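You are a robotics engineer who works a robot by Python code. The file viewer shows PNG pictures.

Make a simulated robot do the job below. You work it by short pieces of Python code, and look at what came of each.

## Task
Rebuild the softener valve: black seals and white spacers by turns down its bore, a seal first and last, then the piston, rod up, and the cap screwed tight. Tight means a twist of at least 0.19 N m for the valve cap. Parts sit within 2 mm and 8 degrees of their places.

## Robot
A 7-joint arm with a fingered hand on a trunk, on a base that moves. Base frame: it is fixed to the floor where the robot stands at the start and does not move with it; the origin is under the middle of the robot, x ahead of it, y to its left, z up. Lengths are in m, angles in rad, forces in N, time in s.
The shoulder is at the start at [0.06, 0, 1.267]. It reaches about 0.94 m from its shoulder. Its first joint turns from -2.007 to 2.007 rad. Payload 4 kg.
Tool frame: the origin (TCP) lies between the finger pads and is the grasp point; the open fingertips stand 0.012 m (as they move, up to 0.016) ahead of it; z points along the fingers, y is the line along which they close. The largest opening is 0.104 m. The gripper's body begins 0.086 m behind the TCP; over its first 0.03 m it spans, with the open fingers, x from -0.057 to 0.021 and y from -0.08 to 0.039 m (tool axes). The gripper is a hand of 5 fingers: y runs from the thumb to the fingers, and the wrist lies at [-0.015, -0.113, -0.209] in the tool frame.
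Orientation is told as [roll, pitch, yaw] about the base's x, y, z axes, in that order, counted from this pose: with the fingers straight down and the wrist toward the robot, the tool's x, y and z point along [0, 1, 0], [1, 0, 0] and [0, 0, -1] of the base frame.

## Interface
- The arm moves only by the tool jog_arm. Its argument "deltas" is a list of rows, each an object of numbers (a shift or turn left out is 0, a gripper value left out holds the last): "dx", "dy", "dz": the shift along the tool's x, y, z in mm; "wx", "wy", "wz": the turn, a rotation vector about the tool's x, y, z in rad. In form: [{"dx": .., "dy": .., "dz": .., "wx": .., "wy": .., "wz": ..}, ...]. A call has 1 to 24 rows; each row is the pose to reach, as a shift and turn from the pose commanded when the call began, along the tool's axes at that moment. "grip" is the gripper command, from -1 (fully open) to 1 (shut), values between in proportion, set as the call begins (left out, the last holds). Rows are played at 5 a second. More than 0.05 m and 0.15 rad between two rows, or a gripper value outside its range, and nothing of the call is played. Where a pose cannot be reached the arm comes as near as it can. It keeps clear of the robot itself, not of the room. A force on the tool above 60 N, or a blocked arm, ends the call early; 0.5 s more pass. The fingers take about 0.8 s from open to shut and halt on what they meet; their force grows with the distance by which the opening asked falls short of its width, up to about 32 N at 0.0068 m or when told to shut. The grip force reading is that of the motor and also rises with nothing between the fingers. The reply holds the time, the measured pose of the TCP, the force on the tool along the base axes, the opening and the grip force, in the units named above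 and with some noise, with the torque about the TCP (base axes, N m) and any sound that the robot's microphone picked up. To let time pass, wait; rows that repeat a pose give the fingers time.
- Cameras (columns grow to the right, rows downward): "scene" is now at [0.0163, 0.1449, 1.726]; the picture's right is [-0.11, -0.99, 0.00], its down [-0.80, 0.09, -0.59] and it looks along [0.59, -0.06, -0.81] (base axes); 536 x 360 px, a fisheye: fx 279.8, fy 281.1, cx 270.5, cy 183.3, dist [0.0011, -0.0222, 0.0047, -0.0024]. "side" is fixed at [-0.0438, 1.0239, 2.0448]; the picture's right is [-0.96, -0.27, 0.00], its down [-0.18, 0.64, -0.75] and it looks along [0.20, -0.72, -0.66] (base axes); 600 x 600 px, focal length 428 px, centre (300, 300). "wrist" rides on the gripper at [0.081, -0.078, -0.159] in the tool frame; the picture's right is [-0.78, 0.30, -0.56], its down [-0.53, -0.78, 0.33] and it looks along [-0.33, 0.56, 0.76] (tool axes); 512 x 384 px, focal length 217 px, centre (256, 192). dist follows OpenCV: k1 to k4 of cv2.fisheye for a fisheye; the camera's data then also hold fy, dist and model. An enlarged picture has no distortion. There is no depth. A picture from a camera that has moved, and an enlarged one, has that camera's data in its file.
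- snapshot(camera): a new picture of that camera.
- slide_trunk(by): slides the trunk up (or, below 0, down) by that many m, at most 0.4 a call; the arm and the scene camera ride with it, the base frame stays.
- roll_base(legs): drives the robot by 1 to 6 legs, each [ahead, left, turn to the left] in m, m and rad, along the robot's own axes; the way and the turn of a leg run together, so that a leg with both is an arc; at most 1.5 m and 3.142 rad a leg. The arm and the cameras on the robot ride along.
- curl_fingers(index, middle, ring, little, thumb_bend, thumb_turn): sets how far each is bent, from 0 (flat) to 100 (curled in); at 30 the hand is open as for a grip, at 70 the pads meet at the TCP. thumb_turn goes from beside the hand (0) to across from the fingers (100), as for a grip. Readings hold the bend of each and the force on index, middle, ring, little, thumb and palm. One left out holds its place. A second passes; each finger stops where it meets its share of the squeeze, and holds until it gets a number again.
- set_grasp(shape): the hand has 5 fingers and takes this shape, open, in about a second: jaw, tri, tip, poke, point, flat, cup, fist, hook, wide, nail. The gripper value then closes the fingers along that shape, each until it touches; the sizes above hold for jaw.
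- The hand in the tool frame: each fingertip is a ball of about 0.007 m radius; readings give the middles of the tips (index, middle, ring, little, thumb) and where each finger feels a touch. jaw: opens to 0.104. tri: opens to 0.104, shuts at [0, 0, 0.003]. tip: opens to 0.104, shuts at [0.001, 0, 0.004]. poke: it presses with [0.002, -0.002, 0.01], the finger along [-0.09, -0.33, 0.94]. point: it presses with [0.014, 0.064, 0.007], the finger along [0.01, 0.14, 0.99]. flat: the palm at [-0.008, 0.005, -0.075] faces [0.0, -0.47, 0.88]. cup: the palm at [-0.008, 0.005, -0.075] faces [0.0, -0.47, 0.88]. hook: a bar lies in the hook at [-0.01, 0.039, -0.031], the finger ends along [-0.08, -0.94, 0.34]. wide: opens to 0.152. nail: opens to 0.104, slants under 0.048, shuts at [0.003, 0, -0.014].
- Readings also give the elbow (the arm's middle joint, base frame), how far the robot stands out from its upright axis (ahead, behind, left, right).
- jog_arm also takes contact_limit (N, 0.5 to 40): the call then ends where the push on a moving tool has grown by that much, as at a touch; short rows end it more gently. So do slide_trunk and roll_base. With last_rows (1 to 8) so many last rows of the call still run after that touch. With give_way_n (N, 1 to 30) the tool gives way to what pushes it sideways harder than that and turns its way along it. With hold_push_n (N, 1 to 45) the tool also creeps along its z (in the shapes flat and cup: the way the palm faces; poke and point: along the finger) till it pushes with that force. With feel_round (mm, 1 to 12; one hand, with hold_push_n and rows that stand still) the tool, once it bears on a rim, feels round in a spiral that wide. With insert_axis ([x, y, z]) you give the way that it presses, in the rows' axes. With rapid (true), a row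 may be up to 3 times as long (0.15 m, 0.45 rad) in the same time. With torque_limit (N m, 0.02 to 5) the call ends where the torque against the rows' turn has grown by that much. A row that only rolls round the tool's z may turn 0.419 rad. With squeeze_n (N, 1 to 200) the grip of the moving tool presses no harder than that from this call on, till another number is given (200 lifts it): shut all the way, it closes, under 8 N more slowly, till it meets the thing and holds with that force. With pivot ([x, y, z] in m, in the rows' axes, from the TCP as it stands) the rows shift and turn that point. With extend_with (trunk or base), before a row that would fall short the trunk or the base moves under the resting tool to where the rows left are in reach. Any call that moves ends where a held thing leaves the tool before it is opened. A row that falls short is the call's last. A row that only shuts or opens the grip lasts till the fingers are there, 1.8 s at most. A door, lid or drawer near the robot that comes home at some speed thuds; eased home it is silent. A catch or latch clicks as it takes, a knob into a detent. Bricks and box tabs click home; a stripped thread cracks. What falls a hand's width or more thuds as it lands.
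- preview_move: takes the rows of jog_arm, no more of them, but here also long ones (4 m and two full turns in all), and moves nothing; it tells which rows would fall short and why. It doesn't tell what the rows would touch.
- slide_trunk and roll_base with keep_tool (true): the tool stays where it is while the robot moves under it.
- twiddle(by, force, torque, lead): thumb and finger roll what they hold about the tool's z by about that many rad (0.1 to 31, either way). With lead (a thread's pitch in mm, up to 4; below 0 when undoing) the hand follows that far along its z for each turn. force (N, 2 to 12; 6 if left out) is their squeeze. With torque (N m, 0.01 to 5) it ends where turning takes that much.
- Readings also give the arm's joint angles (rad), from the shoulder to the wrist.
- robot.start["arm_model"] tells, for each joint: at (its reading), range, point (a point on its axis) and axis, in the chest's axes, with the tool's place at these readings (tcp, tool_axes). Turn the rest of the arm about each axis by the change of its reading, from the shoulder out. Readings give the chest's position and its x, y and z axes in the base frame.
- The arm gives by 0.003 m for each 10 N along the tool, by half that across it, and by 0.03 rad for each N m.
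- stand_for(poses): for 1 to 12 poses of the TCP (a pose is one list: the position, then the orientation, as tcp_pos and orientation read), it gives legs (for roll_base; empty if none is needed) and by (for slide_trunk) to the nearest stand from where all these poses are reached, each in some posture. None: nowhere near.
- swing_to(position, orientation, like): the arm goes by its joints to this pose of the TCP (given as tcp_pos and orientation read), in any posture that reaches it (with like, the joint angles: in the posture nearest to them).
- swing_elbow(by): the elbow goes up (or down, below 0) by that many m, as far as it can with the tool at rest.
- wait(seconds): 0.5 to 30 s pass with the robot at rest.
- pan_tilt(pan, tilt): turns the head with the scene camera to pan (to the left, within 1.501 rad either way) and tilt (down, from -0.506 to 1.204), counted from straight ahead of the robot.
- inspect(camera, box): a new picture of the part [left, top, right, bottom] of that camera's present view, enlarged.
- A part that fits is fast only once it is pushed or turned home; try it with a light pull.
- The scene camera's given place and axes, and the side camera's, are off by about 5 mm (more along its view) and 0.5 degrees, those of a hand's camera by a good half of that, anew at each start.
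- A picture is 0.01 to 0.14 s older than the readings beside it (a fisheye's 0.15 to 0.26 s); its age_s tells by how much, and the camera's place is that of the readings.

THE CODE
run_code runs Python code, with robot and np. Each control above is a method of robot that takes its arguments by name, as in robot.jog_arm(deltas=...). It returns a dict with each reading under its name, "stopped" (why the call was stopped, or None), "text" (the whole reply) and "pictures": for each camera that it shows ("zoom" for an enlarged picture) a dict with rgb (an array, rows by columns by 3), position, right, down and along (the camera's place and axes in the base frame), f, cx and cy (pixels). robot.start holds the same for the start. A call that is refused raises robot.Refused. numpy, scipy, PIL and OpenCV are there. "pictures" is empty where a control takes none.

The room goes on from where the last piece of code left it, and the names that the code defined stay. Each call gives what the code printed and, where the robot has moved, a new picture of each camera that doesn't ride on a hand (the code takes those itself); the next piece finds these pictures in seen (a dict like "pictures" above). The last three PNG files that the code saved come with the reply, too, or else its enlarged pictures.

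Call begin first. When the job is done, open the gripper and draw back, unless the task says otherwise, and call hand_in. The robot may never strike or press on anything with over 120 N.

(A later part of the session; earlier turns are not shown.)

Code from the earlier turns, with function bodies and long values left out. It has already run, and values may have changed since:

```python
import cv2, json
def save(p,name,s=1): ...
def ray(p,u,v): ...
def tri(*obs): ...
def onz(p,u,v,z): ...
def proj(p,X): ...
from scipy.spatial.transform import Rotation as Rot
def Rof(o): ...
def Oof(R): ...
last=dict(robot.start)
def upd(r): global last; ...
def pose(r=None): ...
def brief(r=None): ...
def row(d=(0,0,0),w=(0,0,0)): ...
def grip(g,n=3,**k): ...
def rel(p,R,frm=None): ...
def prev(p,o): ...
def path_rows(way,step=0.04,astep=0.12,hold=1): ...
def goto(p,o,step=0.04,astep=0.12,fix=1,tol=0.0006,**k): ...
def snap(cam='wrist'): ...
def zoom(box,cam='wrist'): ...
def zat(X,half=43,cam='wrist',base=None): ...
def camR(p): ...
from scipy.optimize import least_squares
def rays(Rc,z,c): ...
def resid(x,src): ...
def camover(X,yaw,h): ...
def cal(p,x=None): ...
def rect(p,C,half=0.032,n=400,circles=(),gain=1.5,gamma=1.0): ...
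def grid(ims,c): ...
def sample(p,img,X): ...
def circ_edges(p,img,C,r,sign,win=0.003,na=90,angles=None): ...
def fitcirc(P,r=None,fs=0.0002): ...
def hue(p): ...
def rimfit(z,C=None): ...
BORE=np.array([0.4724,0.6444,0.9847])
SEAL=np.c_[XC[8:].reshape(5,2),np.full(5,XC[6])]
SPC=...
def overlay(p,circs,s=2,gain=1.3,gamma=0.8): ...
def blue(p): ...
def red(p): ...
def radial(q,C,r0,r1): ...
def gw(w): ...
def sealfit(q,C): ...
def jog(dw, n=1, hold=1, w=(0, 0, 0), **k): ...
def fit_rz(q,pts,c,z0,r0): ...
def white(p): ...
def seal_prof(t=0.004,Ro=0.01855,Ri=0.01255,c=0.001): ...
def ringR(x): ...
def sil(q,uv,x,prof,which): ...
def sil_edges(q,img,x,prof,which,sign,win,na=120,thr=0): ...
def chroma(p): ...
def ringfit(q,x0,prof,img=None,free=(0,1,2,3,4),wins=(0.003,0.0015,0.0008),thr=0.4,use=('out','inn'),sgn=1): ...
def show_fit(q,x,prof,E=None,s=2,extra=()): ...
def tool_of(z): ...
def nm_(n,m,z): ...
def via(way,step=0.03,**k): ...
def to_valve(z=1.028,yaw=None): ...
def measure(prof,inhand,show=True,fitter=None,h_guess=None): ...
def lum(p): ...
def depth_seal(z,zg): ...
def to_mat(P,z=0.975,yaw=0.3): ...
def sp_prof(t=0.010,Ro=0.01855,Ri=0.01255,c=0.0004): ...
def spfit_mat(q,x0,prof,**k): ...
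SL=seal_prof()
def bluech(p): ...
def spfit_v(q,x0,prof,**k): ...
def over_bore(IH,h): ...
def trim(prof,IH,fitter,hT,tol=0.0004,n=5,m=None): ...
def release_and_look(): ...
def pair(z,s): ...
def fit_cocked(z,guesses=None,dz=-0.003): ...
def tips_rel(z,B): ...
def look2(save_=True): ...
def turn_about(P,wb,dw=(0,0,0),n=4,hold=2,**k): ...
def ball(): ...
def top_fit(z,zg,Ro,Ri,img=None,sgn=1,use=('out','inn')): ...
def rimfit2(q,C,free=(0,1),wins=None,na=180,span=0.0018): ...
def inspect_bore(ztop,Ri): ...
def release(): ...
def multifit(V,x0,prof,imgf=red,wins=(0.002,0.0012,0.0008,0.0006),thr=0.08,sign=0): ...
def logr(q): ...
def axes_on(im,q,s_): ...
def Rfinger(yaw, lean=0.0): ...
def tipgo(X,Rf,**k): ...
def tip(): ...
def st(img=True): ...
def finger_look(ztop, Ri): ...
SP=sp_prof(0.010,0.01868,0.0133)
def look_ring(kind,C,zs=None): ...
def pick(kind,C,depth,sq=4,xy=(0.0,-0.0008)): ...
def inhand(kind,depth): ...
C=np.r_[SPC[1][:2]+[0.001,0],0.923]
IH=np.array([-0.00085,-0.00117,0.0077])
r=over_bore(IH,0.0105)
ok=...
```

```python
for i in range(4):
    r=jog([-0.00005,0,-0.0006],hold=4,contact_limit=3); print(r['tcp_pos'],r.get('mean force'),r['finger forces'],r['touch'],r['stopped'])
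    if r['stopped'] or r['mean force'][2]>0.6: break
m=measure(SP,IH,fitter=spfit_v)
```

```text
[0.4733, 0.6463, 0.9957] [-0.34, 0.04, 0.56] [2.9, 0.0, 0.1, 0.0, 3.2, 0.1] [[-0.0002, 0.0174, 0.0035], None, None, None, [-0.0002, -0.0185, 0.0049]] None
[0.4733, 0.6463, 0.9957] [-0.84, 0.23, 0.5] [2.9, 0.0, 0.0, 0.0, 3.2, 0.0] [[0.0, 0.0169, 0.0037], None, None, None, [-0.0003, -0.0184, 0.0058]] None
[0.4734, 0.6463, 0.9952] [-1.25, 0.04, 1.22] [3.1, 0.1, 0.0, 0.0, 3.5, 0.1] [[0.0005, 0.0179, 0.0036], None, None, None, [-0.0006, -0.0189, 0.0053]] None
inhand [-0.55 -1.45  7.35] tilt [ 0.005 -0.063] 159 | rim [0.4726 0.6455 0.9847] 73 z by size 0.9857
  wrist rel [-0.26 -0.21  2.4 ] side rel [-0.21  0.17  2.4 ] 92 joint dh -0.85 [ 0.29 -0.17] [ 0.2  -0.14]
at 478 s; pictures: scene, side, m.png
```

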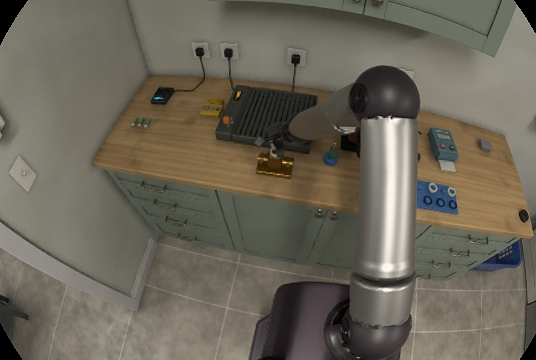

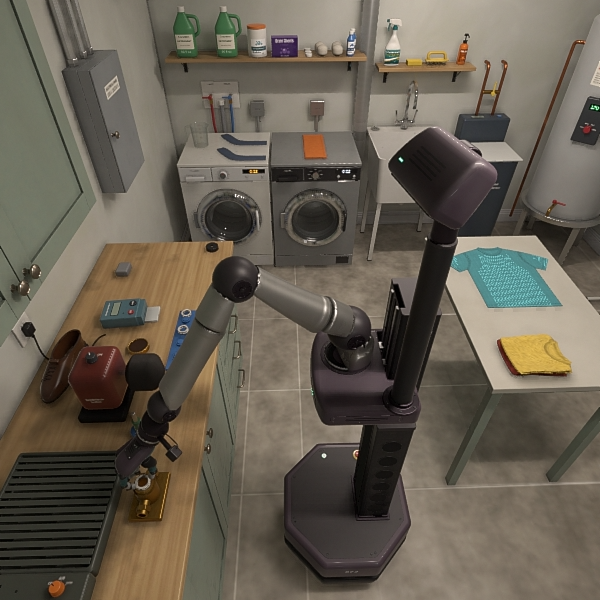

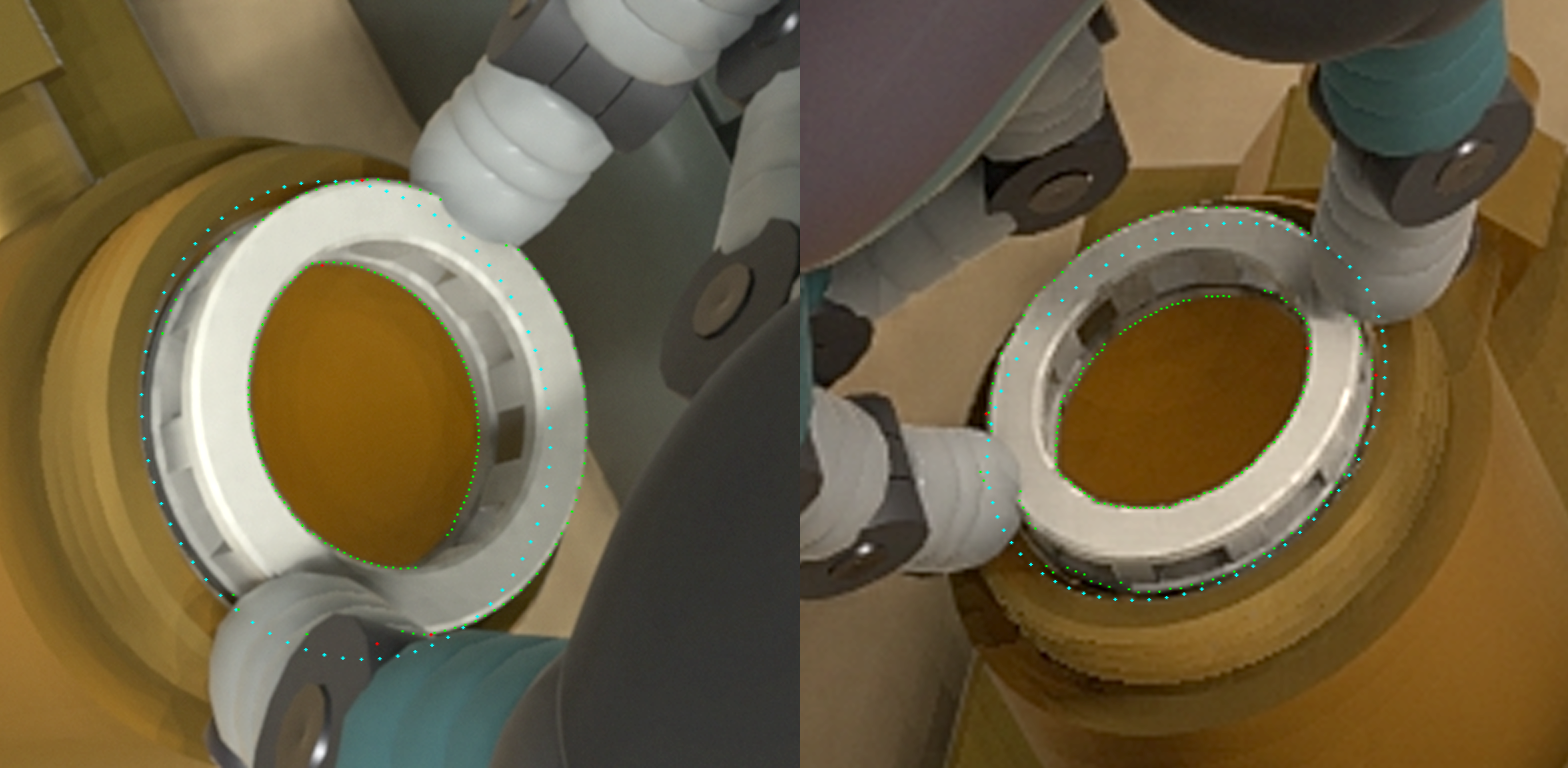

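```python
for i in range(3):
    r=jog([-0.0005,0.0000,0],hold=5); print(r['tcp_pos'],r.get('mean force'),r['finger forces'],r['touch'],r['stopped'])
    m=measure(SP,IH,fitter=spfit_v)
    if r['mean force'][0]>-0.35: break
```

```text
[0.4724, 0.644, 0.9952] [0.09, 0.53, 0.28] [3.5, 0.0, 0.1, 0.1, 2.9, 0.0] [[0.0004, 0.0186, 0.0052], None, None, None, [-0.0001, -0.0189, 0.0052]] None
inhand [-0.56 -1.29  7.53] tilt [ 0.032 -0.018] 161 | rim [0.4725 0.6454 0.9847] 76 z by size 0.9841
  wrist rel [-0.65 -0.61  2.6 ] side rel [-0.68 -0.18  2.6 ] 95 joint dh -0.88 [-0.09 -0.56] [-0.25 -0.5 ]
at 480 s; pictures: scene, side, m.png
```

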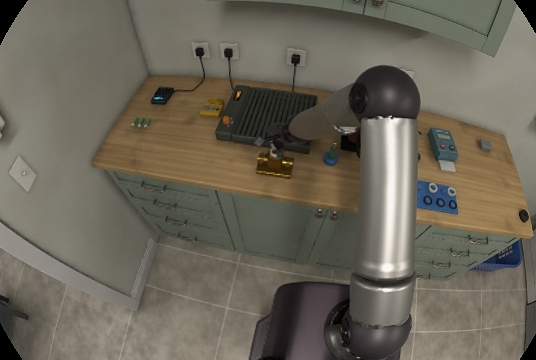

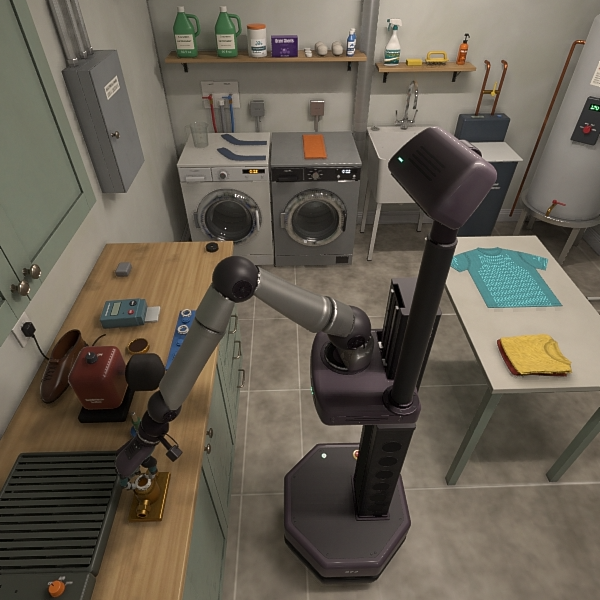

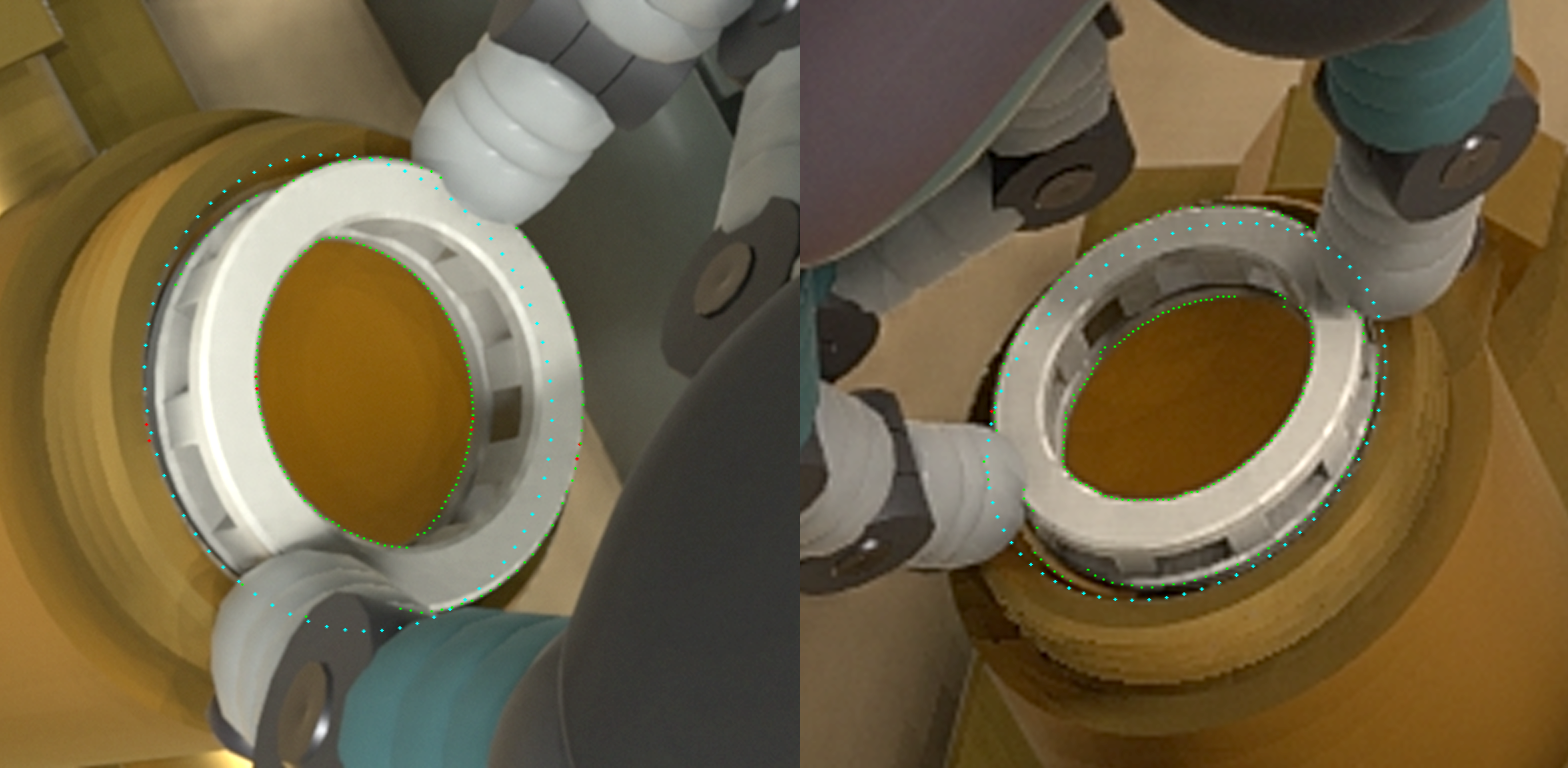

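```python
r=jog([0.0,0.0003,-0.0004],hold=7); print(r['tcp_pos'],r.get('mean force'),r['finger forces'],r['touch'],r['stopped'])
m=measure(SP,IH,fitter=spfit_v)
```

```text
[0.4721, 0.6457, 0.9959] [0.07, -0.09, 0.09] [3.0, 0.0, 0.0, 0.1, 2.9, 0.0] [[-0.0005, 0.0173, 0.0044], None, None, None, [0.0006, -0.0193, 0.0049]] None
inhand [-0.7  -1.32  7.57] tilt [ 0.02  -0.032] 159 | rim [0.4722 0.6443 0.9847] 50 z by size 0.9883
  wrist rel [-1.03 -0.08  2.45] side rel [-0.74  0.52  2.45] 99 joint dh -1.51 [-0.07  0.  ] [-0.01 -0.02]
at 481 s; pictures: scene, side, m.png
```

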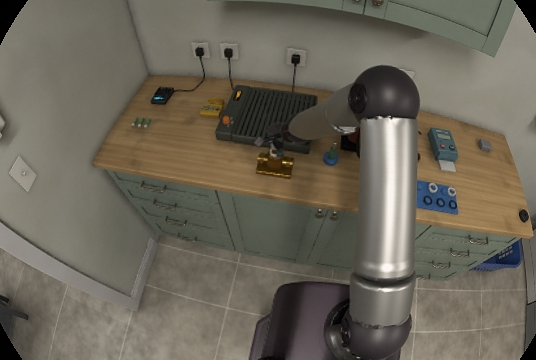

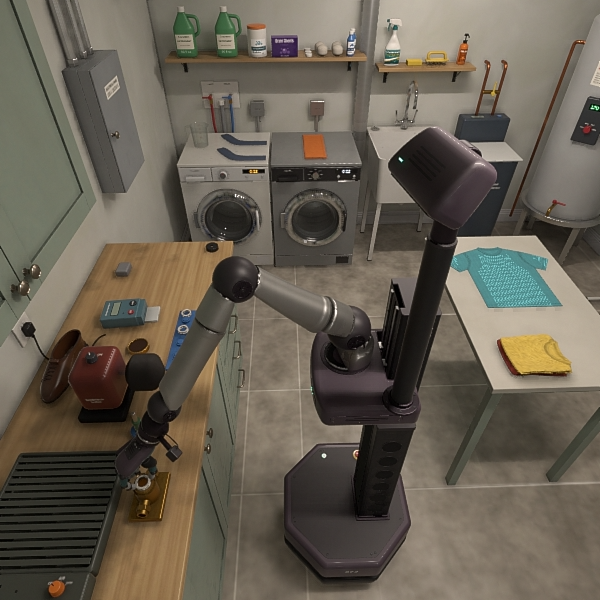

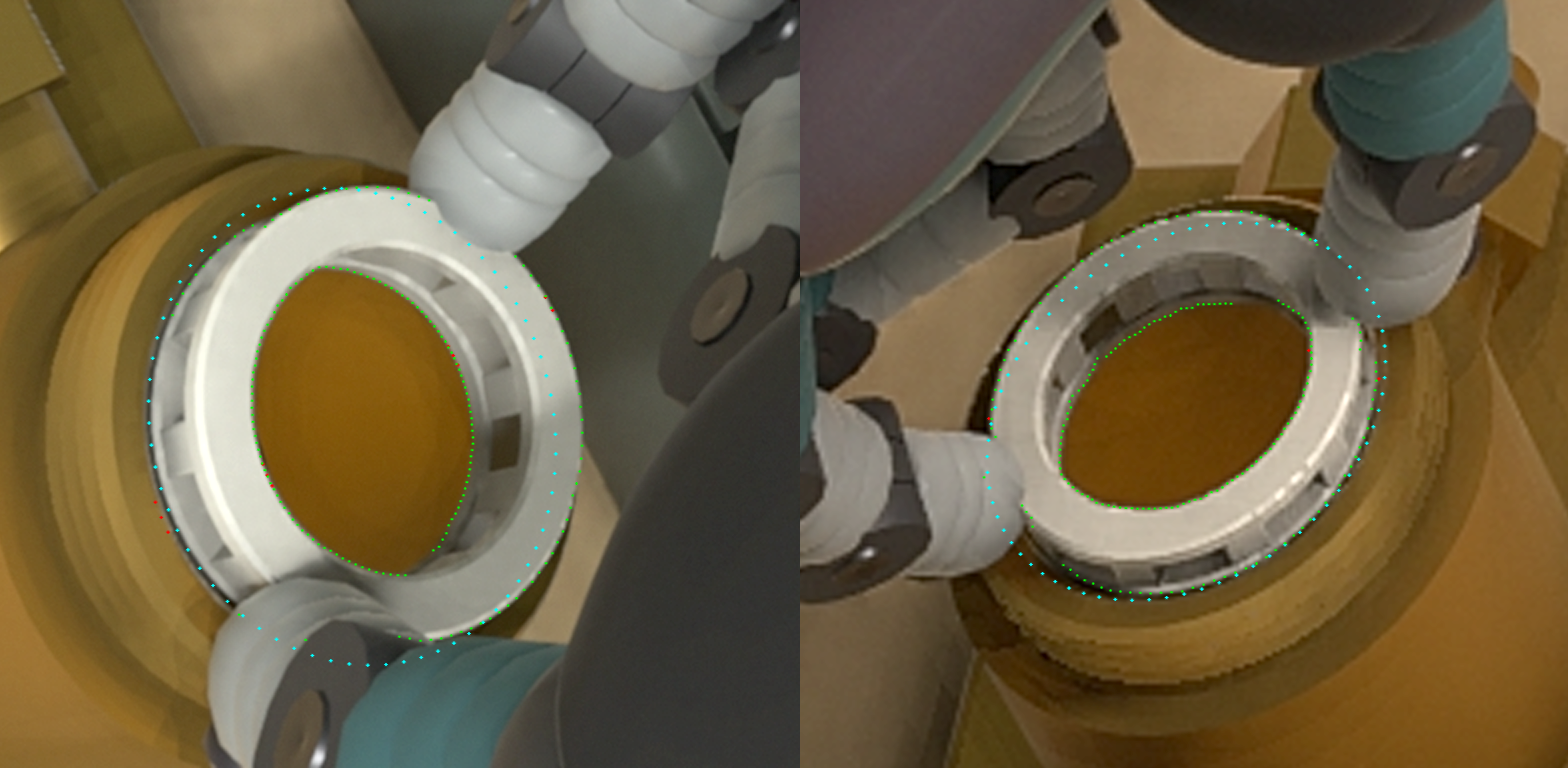

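```python
def release(w=0.056):
    r=grip(gw(w),n=5); brief(); print([l for l in r['text'].split('\n') if 'sound' in l or 'heard' in l])
    r=jog([0,0,0.04],n=3)
    goto(camover(BORE,0.6,1.05),[0,0,0.6],fix=0); upd(robot.wait(seconds=0.5))
release(); V=inspect_bore(-0.036,0.0135)
```

```text
t 483.3 p [0.4721 0.6457 0.9959] o [-0.002  0.004  0.893] F [-0.6, 0.1, 0.1] M [0.0, -0.02, 0.02] w 0.0573 g 0.0 ff [0.0, 0.1, 0.0, 0.1, 0.0, 0.0]  
[]
rim [0.4716 0.6434 0.9859] 280
at 488 s; pictures: scene, side, z1.png
```

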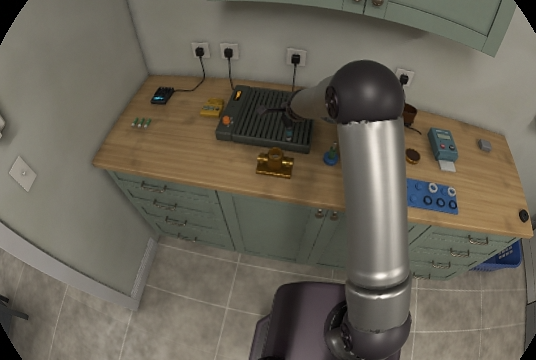

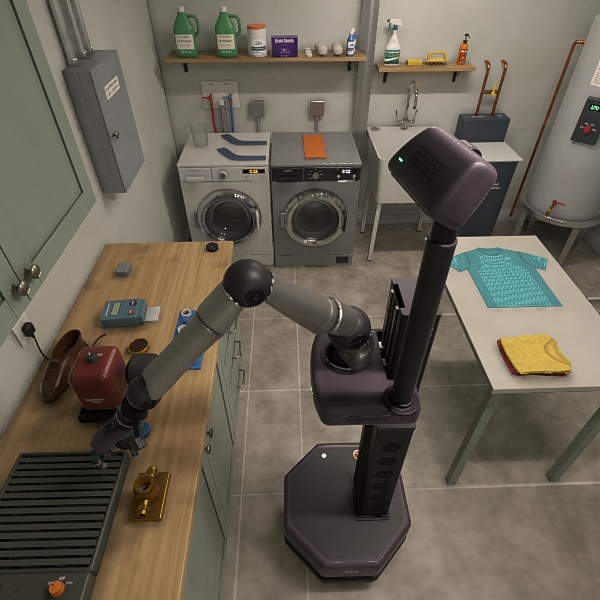

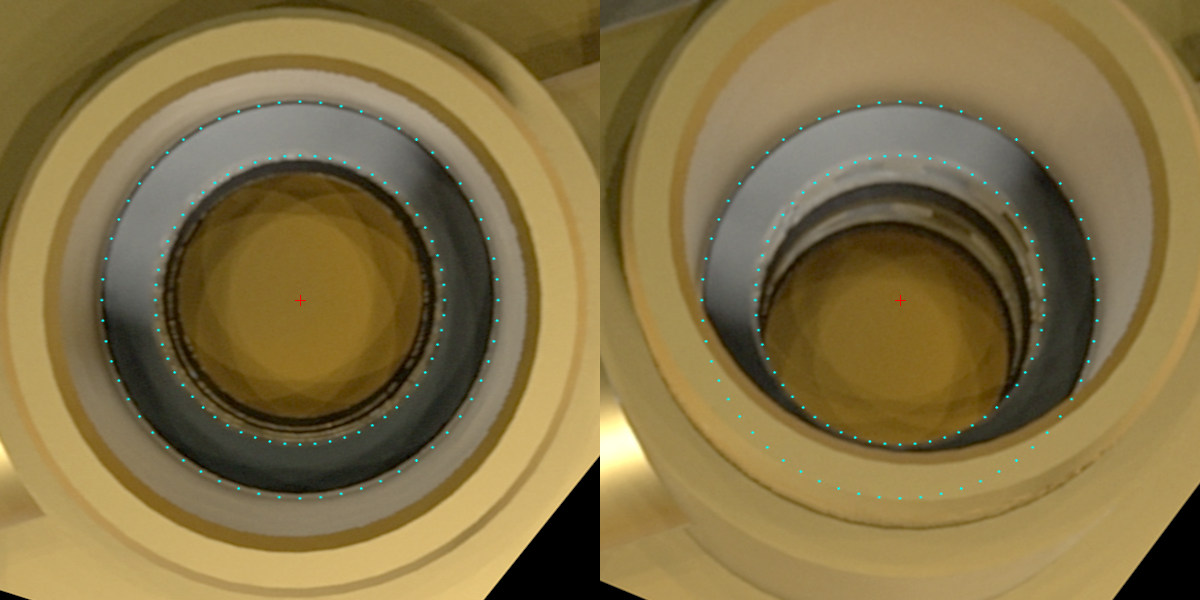

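```python
def trim(prof,IH,fitter,hT,tol=0.0003,n=6,htol=0.0008,m=None):
    for i in range(n):
        m=m or measure(prof,IH,fitter=fitter)
        dh=np.clip(m['dh'],-0.002,0.002)*0.85
        agree=np.linalg.norm(m['jw']-m['js'])
        off=0.85*(m['jw']+m['js'])/2+0.15*(m['relw'][:2]+m['rels'][:2])/2; h=m['relw'][2]+dh
        print('  -> off',(off*1000).round(2),'h',round(h*1000,2),'F',last.get('mean force'),last['finger forces'])
        if agree>0.0008 or abs(m['dh'])>0.0028: print('fits disagree'); return False
        if np.linalg.norm(off)<tol and abs(h-hT)<htol: return True
        if i==n-1: break
        r=jog([-0.7*off[0],-0.7*off[1],0.7*(hT-h)],hold=4,contact_limit=3); m=None
        if r['stopped']: brief(); return False
    return False
grip(gw(0.05),n=2)
C=np.r_[SEAL[2][:2],0.920]
r=to_mat(C,z=0.95); upd(robot.wait(seconds=0.5)); brief()
res=pick('seal',C,0.0038,sq=3,xy=(0.0001,-0.0006))
if res is not None and last['finger forces'][0]>2:
    upd(robot.wait(seconds=2)); res=inhand('seal',0.004); IH=res[0]
    r=over_bore(IH,0.012); upd(robot.wait(seconds=0.5)); brief()
    ok=trim(SL,IH,ringfit,0.0101-IH[2],tol=0.00025,n=8); print(ok)
```

```text
t 494.4 p [0.6    0.0829 0.951 ] o [-0.003 -0.001  0.292] F [0.6, 0.5, -0.1] M [-0.01, 0.0, 0.02] w 0.0505 g 0.1 ff [0.1, 0.1, 0.1, 0.0, 0.0, 0.0]  
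 ring [0.6027 0.0834 0.9201] {'n': 120, 'inl': 112, 'med': 0.043} dz pic/arm/size [-29.8 -31.  -29.7] in tool [-0.14  3.58 30.19]
 ring [0.6015 0.0837 0.9203] {'n': 118, 'inl': 107, 'med': 0.042} dz pic/arm/size [-4.9 -5.7 -4.6] in tool [-0.33  0.86  5.06]
 ring [0.6029 0.0836 0.9207] {'n': 120, 'inl': 109, 'med': 0.041} dz pic/arm/size [-4.2 -3.8 -3.5] in tool [ 0.39 -0.12  3.82]
t 497.7 p [0.6023 0.0828 0.9238] o [-0.001 -0.001  0.292] F [-0.1, -0.2, 0.3] M [-0.01, 0.0, -0.02] w 0.0505 g 0.1 ff [0.0, 0.0, 0.0, 0.1, 0.0, 0.1]  
t 500.1 p [0.6023 0.0827 0.924 ] o [-0.001 -0.001  0.292] F [-0.4, -0.4, -0.3] M [-0.01, 0.02, -0.01] w 0.0336 g 2.9 ff [2.3, 0.0, 0.1, 0.1, 2.6, 0.0]  
[-0.0003, 0.0222, 0.0047] [0.0003, -0.0248, 0.0032] [[-0.0002, 0.0162, 0.0047], None, None, None, [0.0007, -0.0196, 0.0041]]
t 501.4 p [0.603  0.0841 0.9321] o [-0.001 -0.001  0.292] F [-0.3, 0.1, -1.1] M [-0.03, -0.01, 0.0] w 0.0194 g 0.1 ff [0.0, 0.1, 0.0, 0.1, 0.1, 0.0] STOP stopped in row 5: the held thing left the tool; the commanded pose is now the measured one
in hand [ 4.22 -6.87 -6.66] normal in tool [-0.052  0.101 -0.993] {'n': 32, 'inl': 13, 'med': 0.254}
at 502 s; pictures: scene, side, z1.png
```

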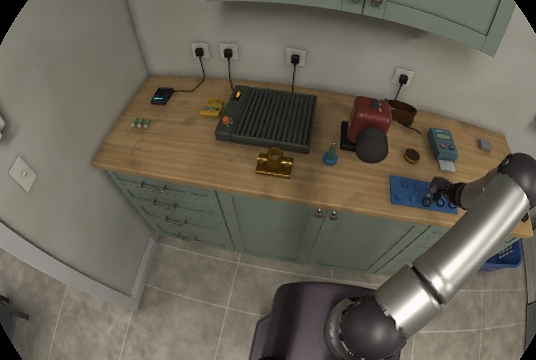

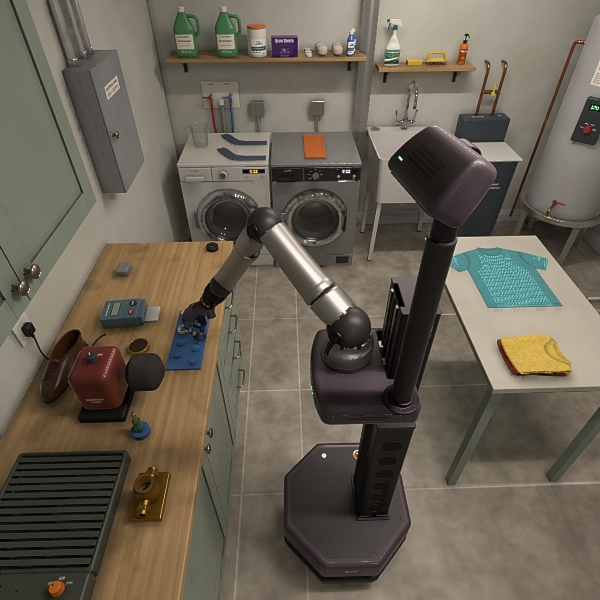

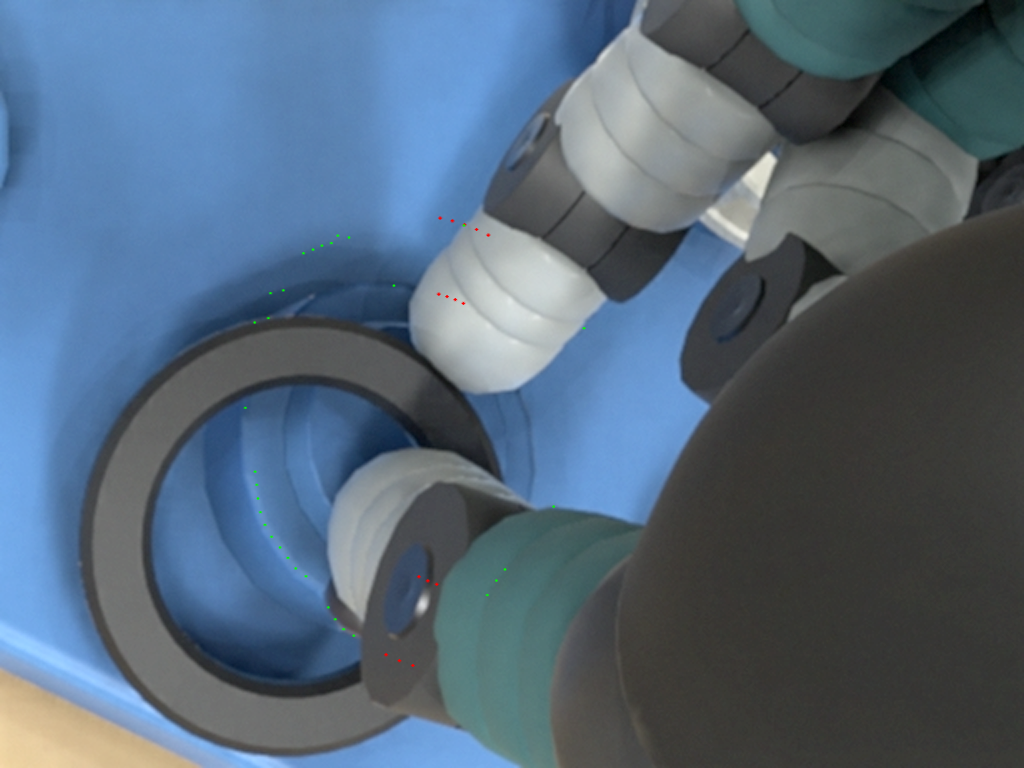

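```python
r=jog([0,0,0.025],n=3,hold=1); grip(gw(0.06),n=5); brief()
C0=np.array([0.590,0.085,0.917])
VS=[]
for p_,yaw in [([0.625,0.07,0.96],0.3),([0.60,0.05,0.96],-0.3),([0.63,0.11,0.96],1.0)]:
    goto(p_,[0,0,yaw],fix=0); upd(robot.wait(seconds=0.5)); VS.append(zat(C0,half=42))
s=zat(C0,half=50,cam='side')
save(grid([overlay(z,[],s=1.25) for z in VS]+[cv2.resize(overlay(s,[],s=2)[360:840,280:920],(640,480))],2),'m.png')
```

```text
t 505.1 p [0.603  0.0831 0.9568] o [-0.001 -0.001  0.292] F [-0.3, -1.2, 0.8] M [0.0, 0.04, -0.01] w 0.059 g 0.1 ff [0.0, 0.0, 0.0, 0.1, 0.0, 0.0]
at 512 s; pictures: scene, side, m.png
```

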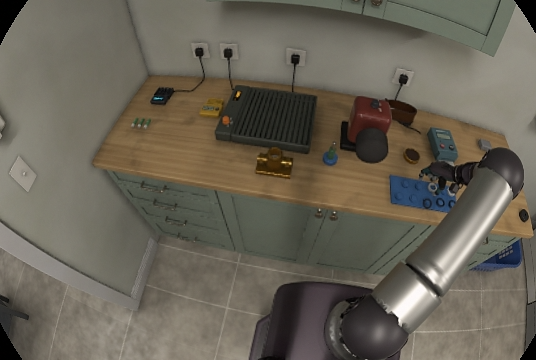

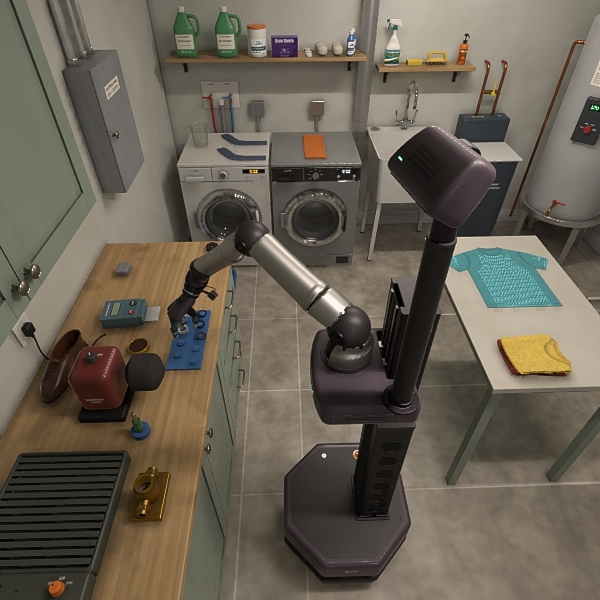

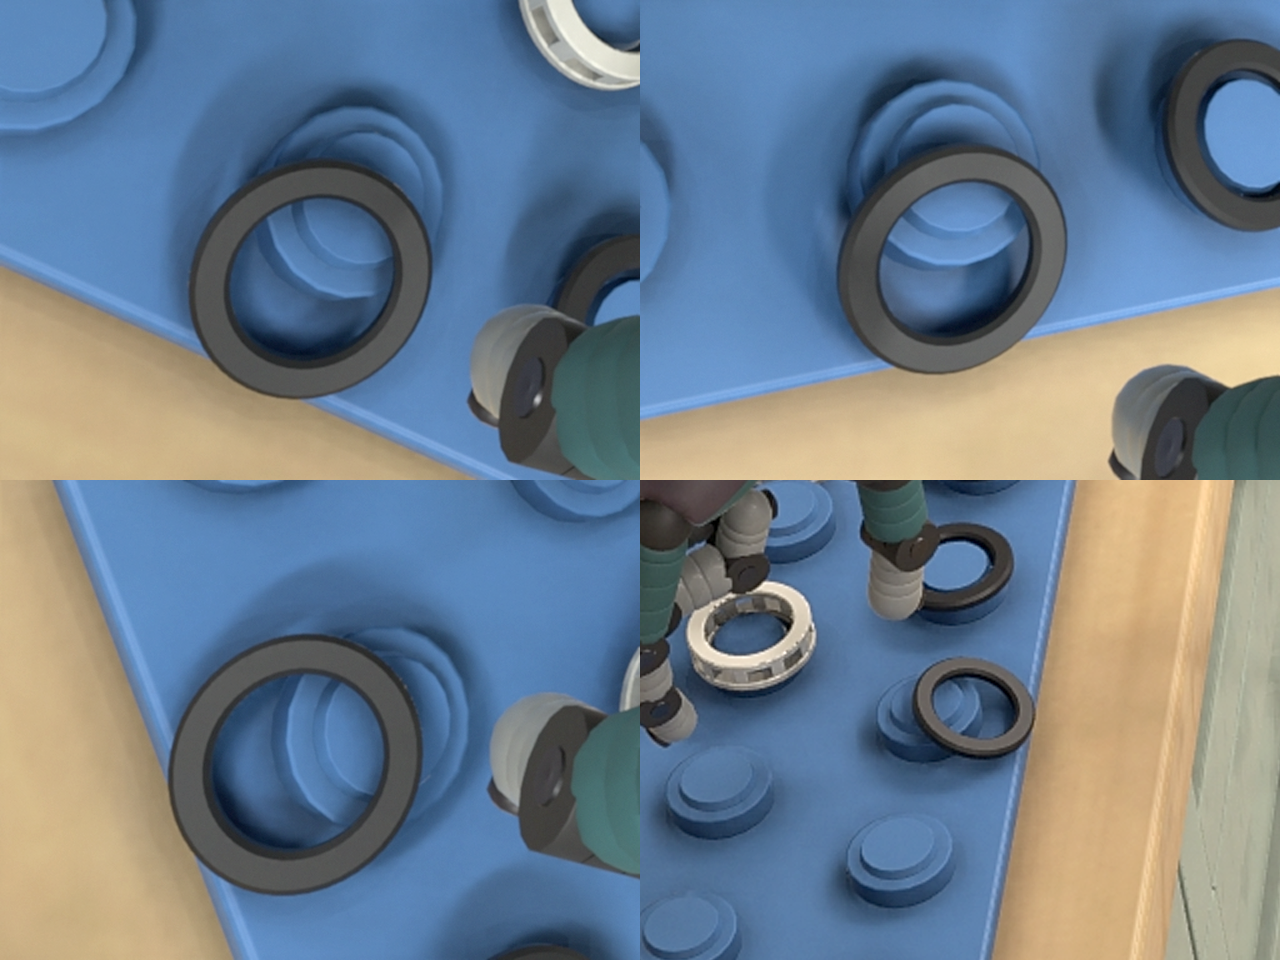

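```python
def absfit(VS,x0,prof,wins=(0.004,0.002,0.001,0.0007)):
    x=np.array(x0,float); Q=[cal(z) for z in VS]
    for win in wins:
        Es=[{w:sil_edges(q,chroma(q),x,prof,w,1 if w=='out' else -1,win,thr=0.4) for w in ('out','inn')} for q in Q]
        s=least_squares(lambda y:np.concatenate([sil(q,E[w],y,prof,w) for q,E in zip(Q,Es) for w in E])*1000,x,loss='cauchy',f_scale=max(0.3,win*150),x_scale=[.001,.001,.001,.03,.03]); x=s.x
    return x,np.median(np.abs(s.fun)),len(s.fun)
X0,e=tri((cal(VS[0]),311/1.25,278/1.25),(cal(VS[1]),(952-640)/1.25,260/1.25),(cal(VS[2]),297/1.25,(763-480)/1.25)); print(X0,e)
xr,med,n_=absfit(VS,np.r_[X0,0.13,-0.42],SL); print(xr,med,n_)
for z in VS:
    x,info,E=ringfit(cal(z),xr,SL); print(x,info)
nr=ringR(xr)[:,2]; print('normal',nr,np.degrees(np.arccos(nr[2])),'high dir',-nr[:2]/np.linalg.norm(nr[:2]))
```

```text
[0.5898 0.08   0.9129] [0.0009, 0.0011, 0.0011]
[ 0.5888  0.0809  0.9185 -0.1867 -0.5016] 0.14728914787034803 400
[ 0.5881  0.0802  0.9187  0.0687 -0.4068] {'n': 227, 'inl': 180, 'med': 0.067}
[ 0.5887  0.0818  0.9179  0.0695 -0.4136] {'n': 211, 'inl': 178, 'med': 0.047}
[ 0.5896  0.0806  0.9185 -0.0833 -0.2804] {'n': 240, 'inl': 184, 'med': 0.079}
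normal [-0.478   0.1779  0.8601] 30.66708608440949 high dir [ 0.9372 -0.3488]
at 512 s; pictures: none, as the robot has not moved
```

```python
x0=np.r_[0.5887,0.081,0.9184,0.069,-0.41]
xr,med,n_=absfit(VS,x0,SL,wins=(0.0015,0.001,0.0007)); print(xr,med,n_)
F3=[]
for z in VS:
    x,info,E=ringfit(cal(z),x0,SL,wins=(0.002,0.001,0.0007)); print(x,info); F3.append(x)
xr=np.mean(F3,0)
nr=ringR(xr)[:,2]; hd3=np.r_[-nr[:2]/np.linalg.norm(nr[:2]),0]; print('normal',nr,np.degrees(np.arccos(nr[2])),'high dir',hd3)
yaw3=np.arctan2(hd3[1],hd3[0])+np.pi/2
R3=ringR(xr)@Rof([0,0,yaw3]); print(yaw3,Oof(R3),R3[:,1],R3[:,2])
T3=xr[:3]-R3@np.array([0,-0.0006,0.003])
print(prev(T3,Oof(R3)))
```

```text
[ 0.5888  0.0809  0.9184 -0.1817 -0.501 ] 0.1506548820937011 402
[ 0.5881  0.0802  0.9187  0.0694 -0.4085] {'n': 216, 'inl': 178, 'med': 0.059}
[ 0.5887  0.0818  0.9178  0.0688 -0.413 ] {'n': 210, 'inl': 180, 'med': 0.045}
[ 0.5896  0.0806  0.9185 -0.0831 -0.2796] {'n': 239, 'inl': 182, 'med': 0.073}
normal [-0.3588 -0.018   0.9332] 21.054964067332573 high dir [0.9987 0.05   0.    ]
1.6208175019634325 [-0.3675  0.      1.6208] [-0.05    0.9987  0.    ] [ 0.3588  0.018  -0.9332]
every row is in reach
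fingertips at the last pose, as now bent (base frame): [[0.588, 0.119, 0.918], [0.579, 0.078, 0.969], [0.592, 0.076, 0.982], [0.601, 0.075, 0.993], [0.591, 0.044, 0.919]]
at 512 s; pictures: scene, side
```

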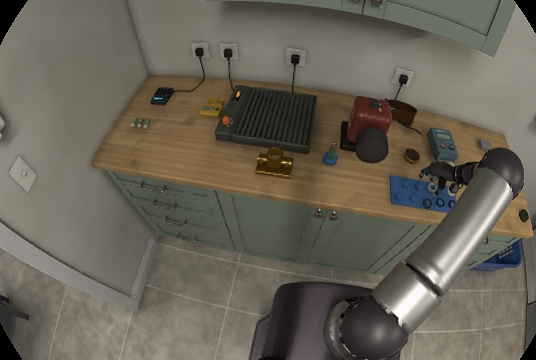

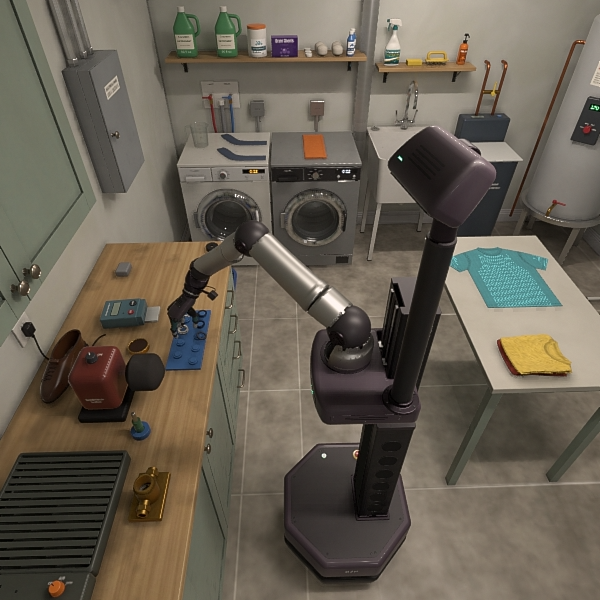

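```python
xr=np.r_[0.5888,0.0809,0.9183,0.07,-0.41]
nr=ringR(xr)[:,2]; hd3=np.r_[-nr[:2]/np.linalg.norm(nr[:2]),0]
yaw3=np.arctan2(hd3[1],hd3[0])+np.pi/2
PX=Rot.from_rotvec([-0.023,0,0]).as_matrix()
R3=ringR(xr)@Rof([0,0,yaw3])@PX
want=np.array([0.0,-0.0008,0.0033])
T3=xr[:3]-R3@want
grip(gw(0.048),n=3)
goto([0.59,0.085,0.97],[0,0,1.5],fix=0)
goto(T3+nr*0.03,R3,fix=0); goto(T3+nr*0.014,R3,step=0.006,fix=0,contact_limit=3); upd(robot.wait(seconds=0.5)); brief(); print(last['joint angles'],last['elbow'])
def look_t(xr):
    z=zat(xr[:3],half=38); q=cal(z); p,R=tool_of(z)
    x,info,E=ringfit(q,xr,SL,free=(0,1,2),wins=(0.003,0.0015,0.0008)); x5,i5,_=ringfit(q,x,SL,wins=(0.001,0.0007))
    a=R.T@(x[:3]-p); pa,Ra=pose(); b=Ra.T@(xr[:3]-pa)
    print(x[:3],info,'tilt',x5[3:],'in tool',(a*1000).round(2),'by arm',(b*1000).round(2)); save(show_fit(q,x,SL,E),'z1.png')
    return a,b
a,b=look_t(xr)
```

```text
t 518.5 p [0.5807 0.0806 0.9338] o [-0.414 -0.016  1.75 ] F [-0.3, -0.5, -0.1] M [-0.01, 0.01, 0.01] w 0.0479 g 0.0 ff [0.0, 0.0, 0.0, 0.0, 0.0, 0.0]  
[0.904, 1.194, 0.148, 1.201, -2.443, -1.08, 0.271] [0.3101, 0.0479, 1.3844]
[0.5878 0.081  0.9194] {'n': 235, 'inl': 199, 'med': 0.066} tilt [ 0.0895 -0.4114] in tool [-0.42 -0.55 16.21] by arm [-1.12 -1.4  17.4 ]
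at 518 s; pictures: scene, side, z1.png
```

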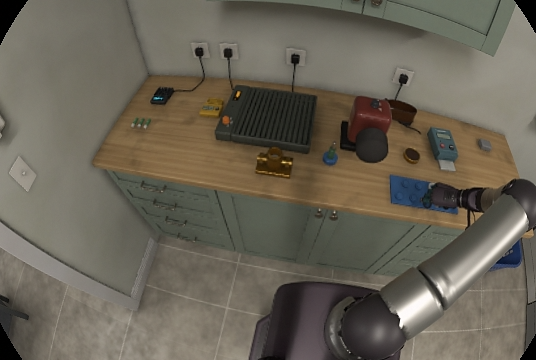

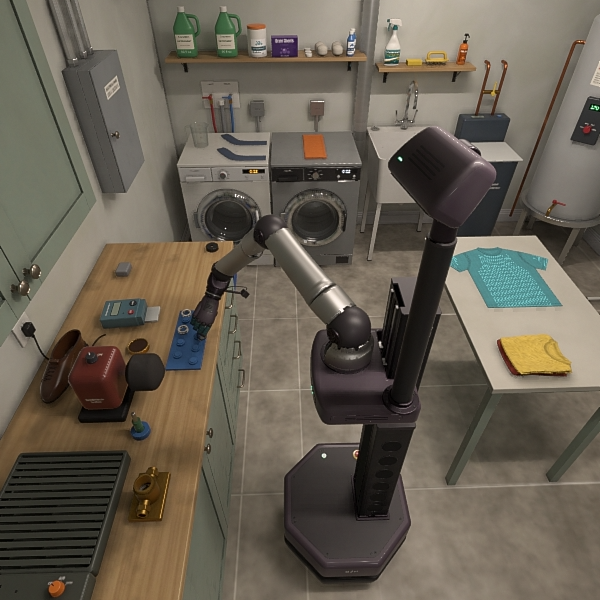

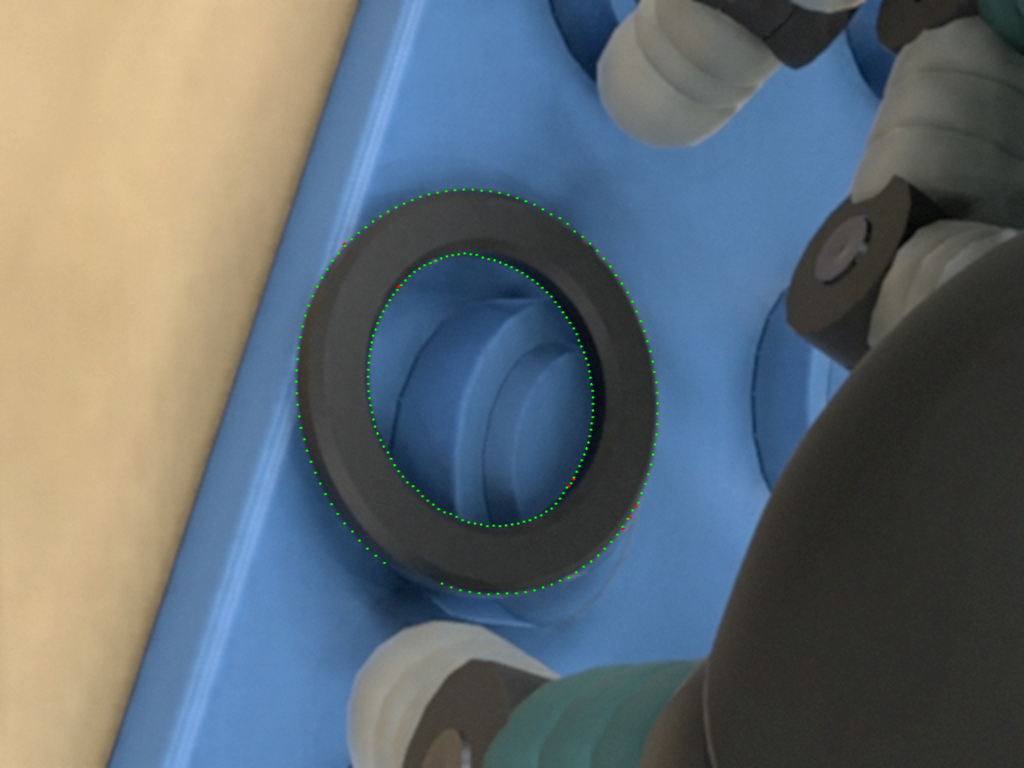

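```python
R=pose()[1]; d=0.7*a+0.3*b-want
r=jog(R@(d-[0,0,0.001]),n=4,hold=3,contact_limit=3); brief()
for it in range(6):
    a,b=look_t(xr); d=0.75*a+0.25*b-want; print('   F',last.get('mean force'),last['finger forces'])
    if abs(d[0])<0.0004 and abs(d[1])<0.0008 and abs(d[2])<0.0005 or max(last['finger forces'])>1.5 or it==5: break
    r=jog(R@d*0.7,hold=3,contact_limit=3)
print(d*1000,last['fingertips'])
```

```text
t 520.0 p [0.5867 0.0804 0.924 ] o [-0.414 -0.016  1.75 ] F [0.1, -0.1, 0.1] M [-0.02, 0.03, -0.01] w 0.0479 g 0.2 ff [0.0, 0.0, 0.1, 0.0, 0.0, 0.0]  
[0.5886 0.0804 0.9191] {'n': 234, 'inl': 195, 'med': 0.066} tilt [ 0.0877 -0.4134] in tool [ 0.04 -0.72  4.42] by arm [0.32 0.03 6.09]
   F [0.33, -0.09, 0.36] [0.0, 0.0, 0.1, 0.0, 0.0, 0.0]
[0.5881 0.081  0.92  ] {'n': 234, 'inl': 191, 'med': 0.074} tilt [ 0.0883 -0.4125] in tool [ 0.32 -0.87  3.31] by arm [0.7  0.71 4.73]
   F [0.14, 0.0, -0.12] [0.0, 0.1, 0.1, 0.0, 0.1, 0.0]
[0.5876 0.0798 0.9191] {'n': 234, 'inl': 191, 'med': 0.075} tilt [ 0.0899 -0.4134] in tool [-0.26 -0.68  2.5 ] by arm [-0.58 -1.34  4.93]
   F [-0.05, -0.17, -0.41] [0.0, 0.0, 0.0, 0.0, 0.0, 0.0]
[-0.3403 -0.0426 -0.1917] [[-0.0002, 0.0309, 0.0039], [-0.0095, -0.0037, -0.0471], [-0.0254, -0.0076, -0.0552], [-0.0363, -0.0078, -0.0612], [-0.0005, -0.032, 0.0036]]
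at 522 s; pictures: scene, side, z1.png
```

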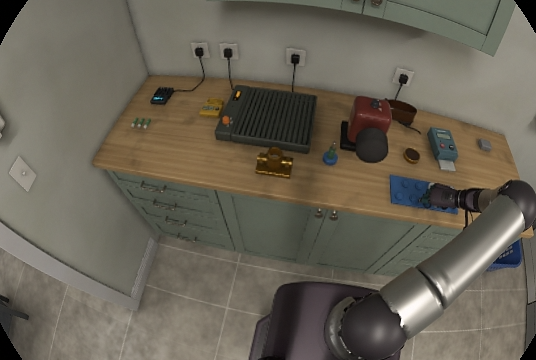

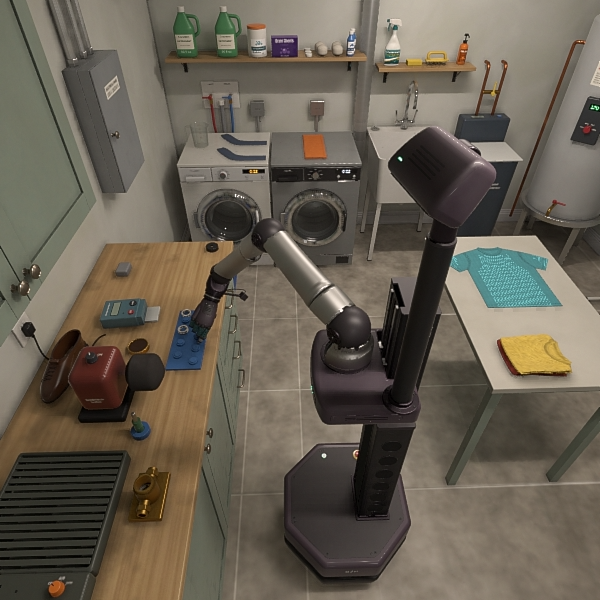

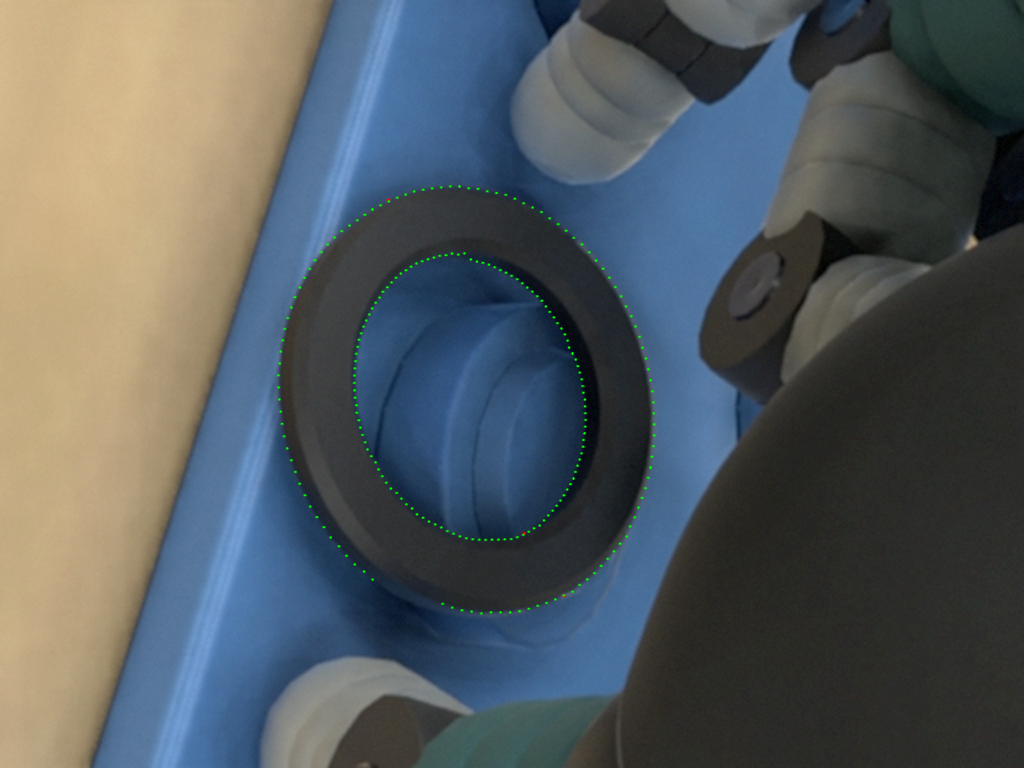

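```python
r=grip(1,n=8,squeeze_n=3.5); brief(); print(r['fingertips'][0],r['fingertips'][4],r.get('touch'),r['mean force'])
r=upd(robot.wait(seconds=1.5)); print(r['finger forces'],r['fingertips'][0],r['fingertips'][4],r.get('touch'))
def inhand(kind,depth):
    prof=SL if kind=='seal' else SP
    z=zat(pose()[0],half=38); q=cal(z); p,R=tool_of(z)
    n0=-R[:,2]; w0=np.cross([0,0,1],n0); w0=w0/max(np.linalg.norm(w0),1e-9)*np.arccos(np.clip(n0[2],-1,1))
    x,info,E=(ringfit if kind=='seal' else spfit_mat)(q,np.r_[p+R@[0.0,-0.0007,depth],w0[:2]],prof)
    ih=R.T@(x[:3]-p); n=R.T@ringR(x)[:,2]
    print('in hand',(ih*1000).round(2),'normal in tool',n.round(3),info)
    save(show_fit(q,x,prof,E),'z1.png')
    return ih,n
res=inhand('seal',0.003)
```

```text
t 524.2 p [0.5861 0.0817 0.9227] o [-0.414 -0.016  1.75 ] F [-0.8, -0.2, 1.5] M [0.03, 0.0, 0.03] w 0.0302 g 2.9 ff [3.9, 0.0, 0.1, 0.0, 4.2, 0.0]  
[-0.0005, 0.0217, 0.0034] [-0.0003, -0.0264, 0.0031] [[-0.0018, 0.0173, 0.0043], None, None, None, [0.0006, -0.0204, 0.0032]] [-0.06, 0.12, 0.3]
[4.0, 0.1, 0.1, 0.0, 4.2, 0.0] [-0.0005, 0.0217, 0.0034] [-0.0003, -0.0264, 0.0031] [[-0.0012, 0.0167, 0.0043], None, None, None, [0.0014, -0.0211, 0.0038]]
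in hand [ 0.39 -2.39  2.71] normal in tool [ 0.025 -0.016 -0.999] {'n': 216, 'inl': 189, 'med': 0.057}
at 526 s; pictures: scene, side, z1.png
```

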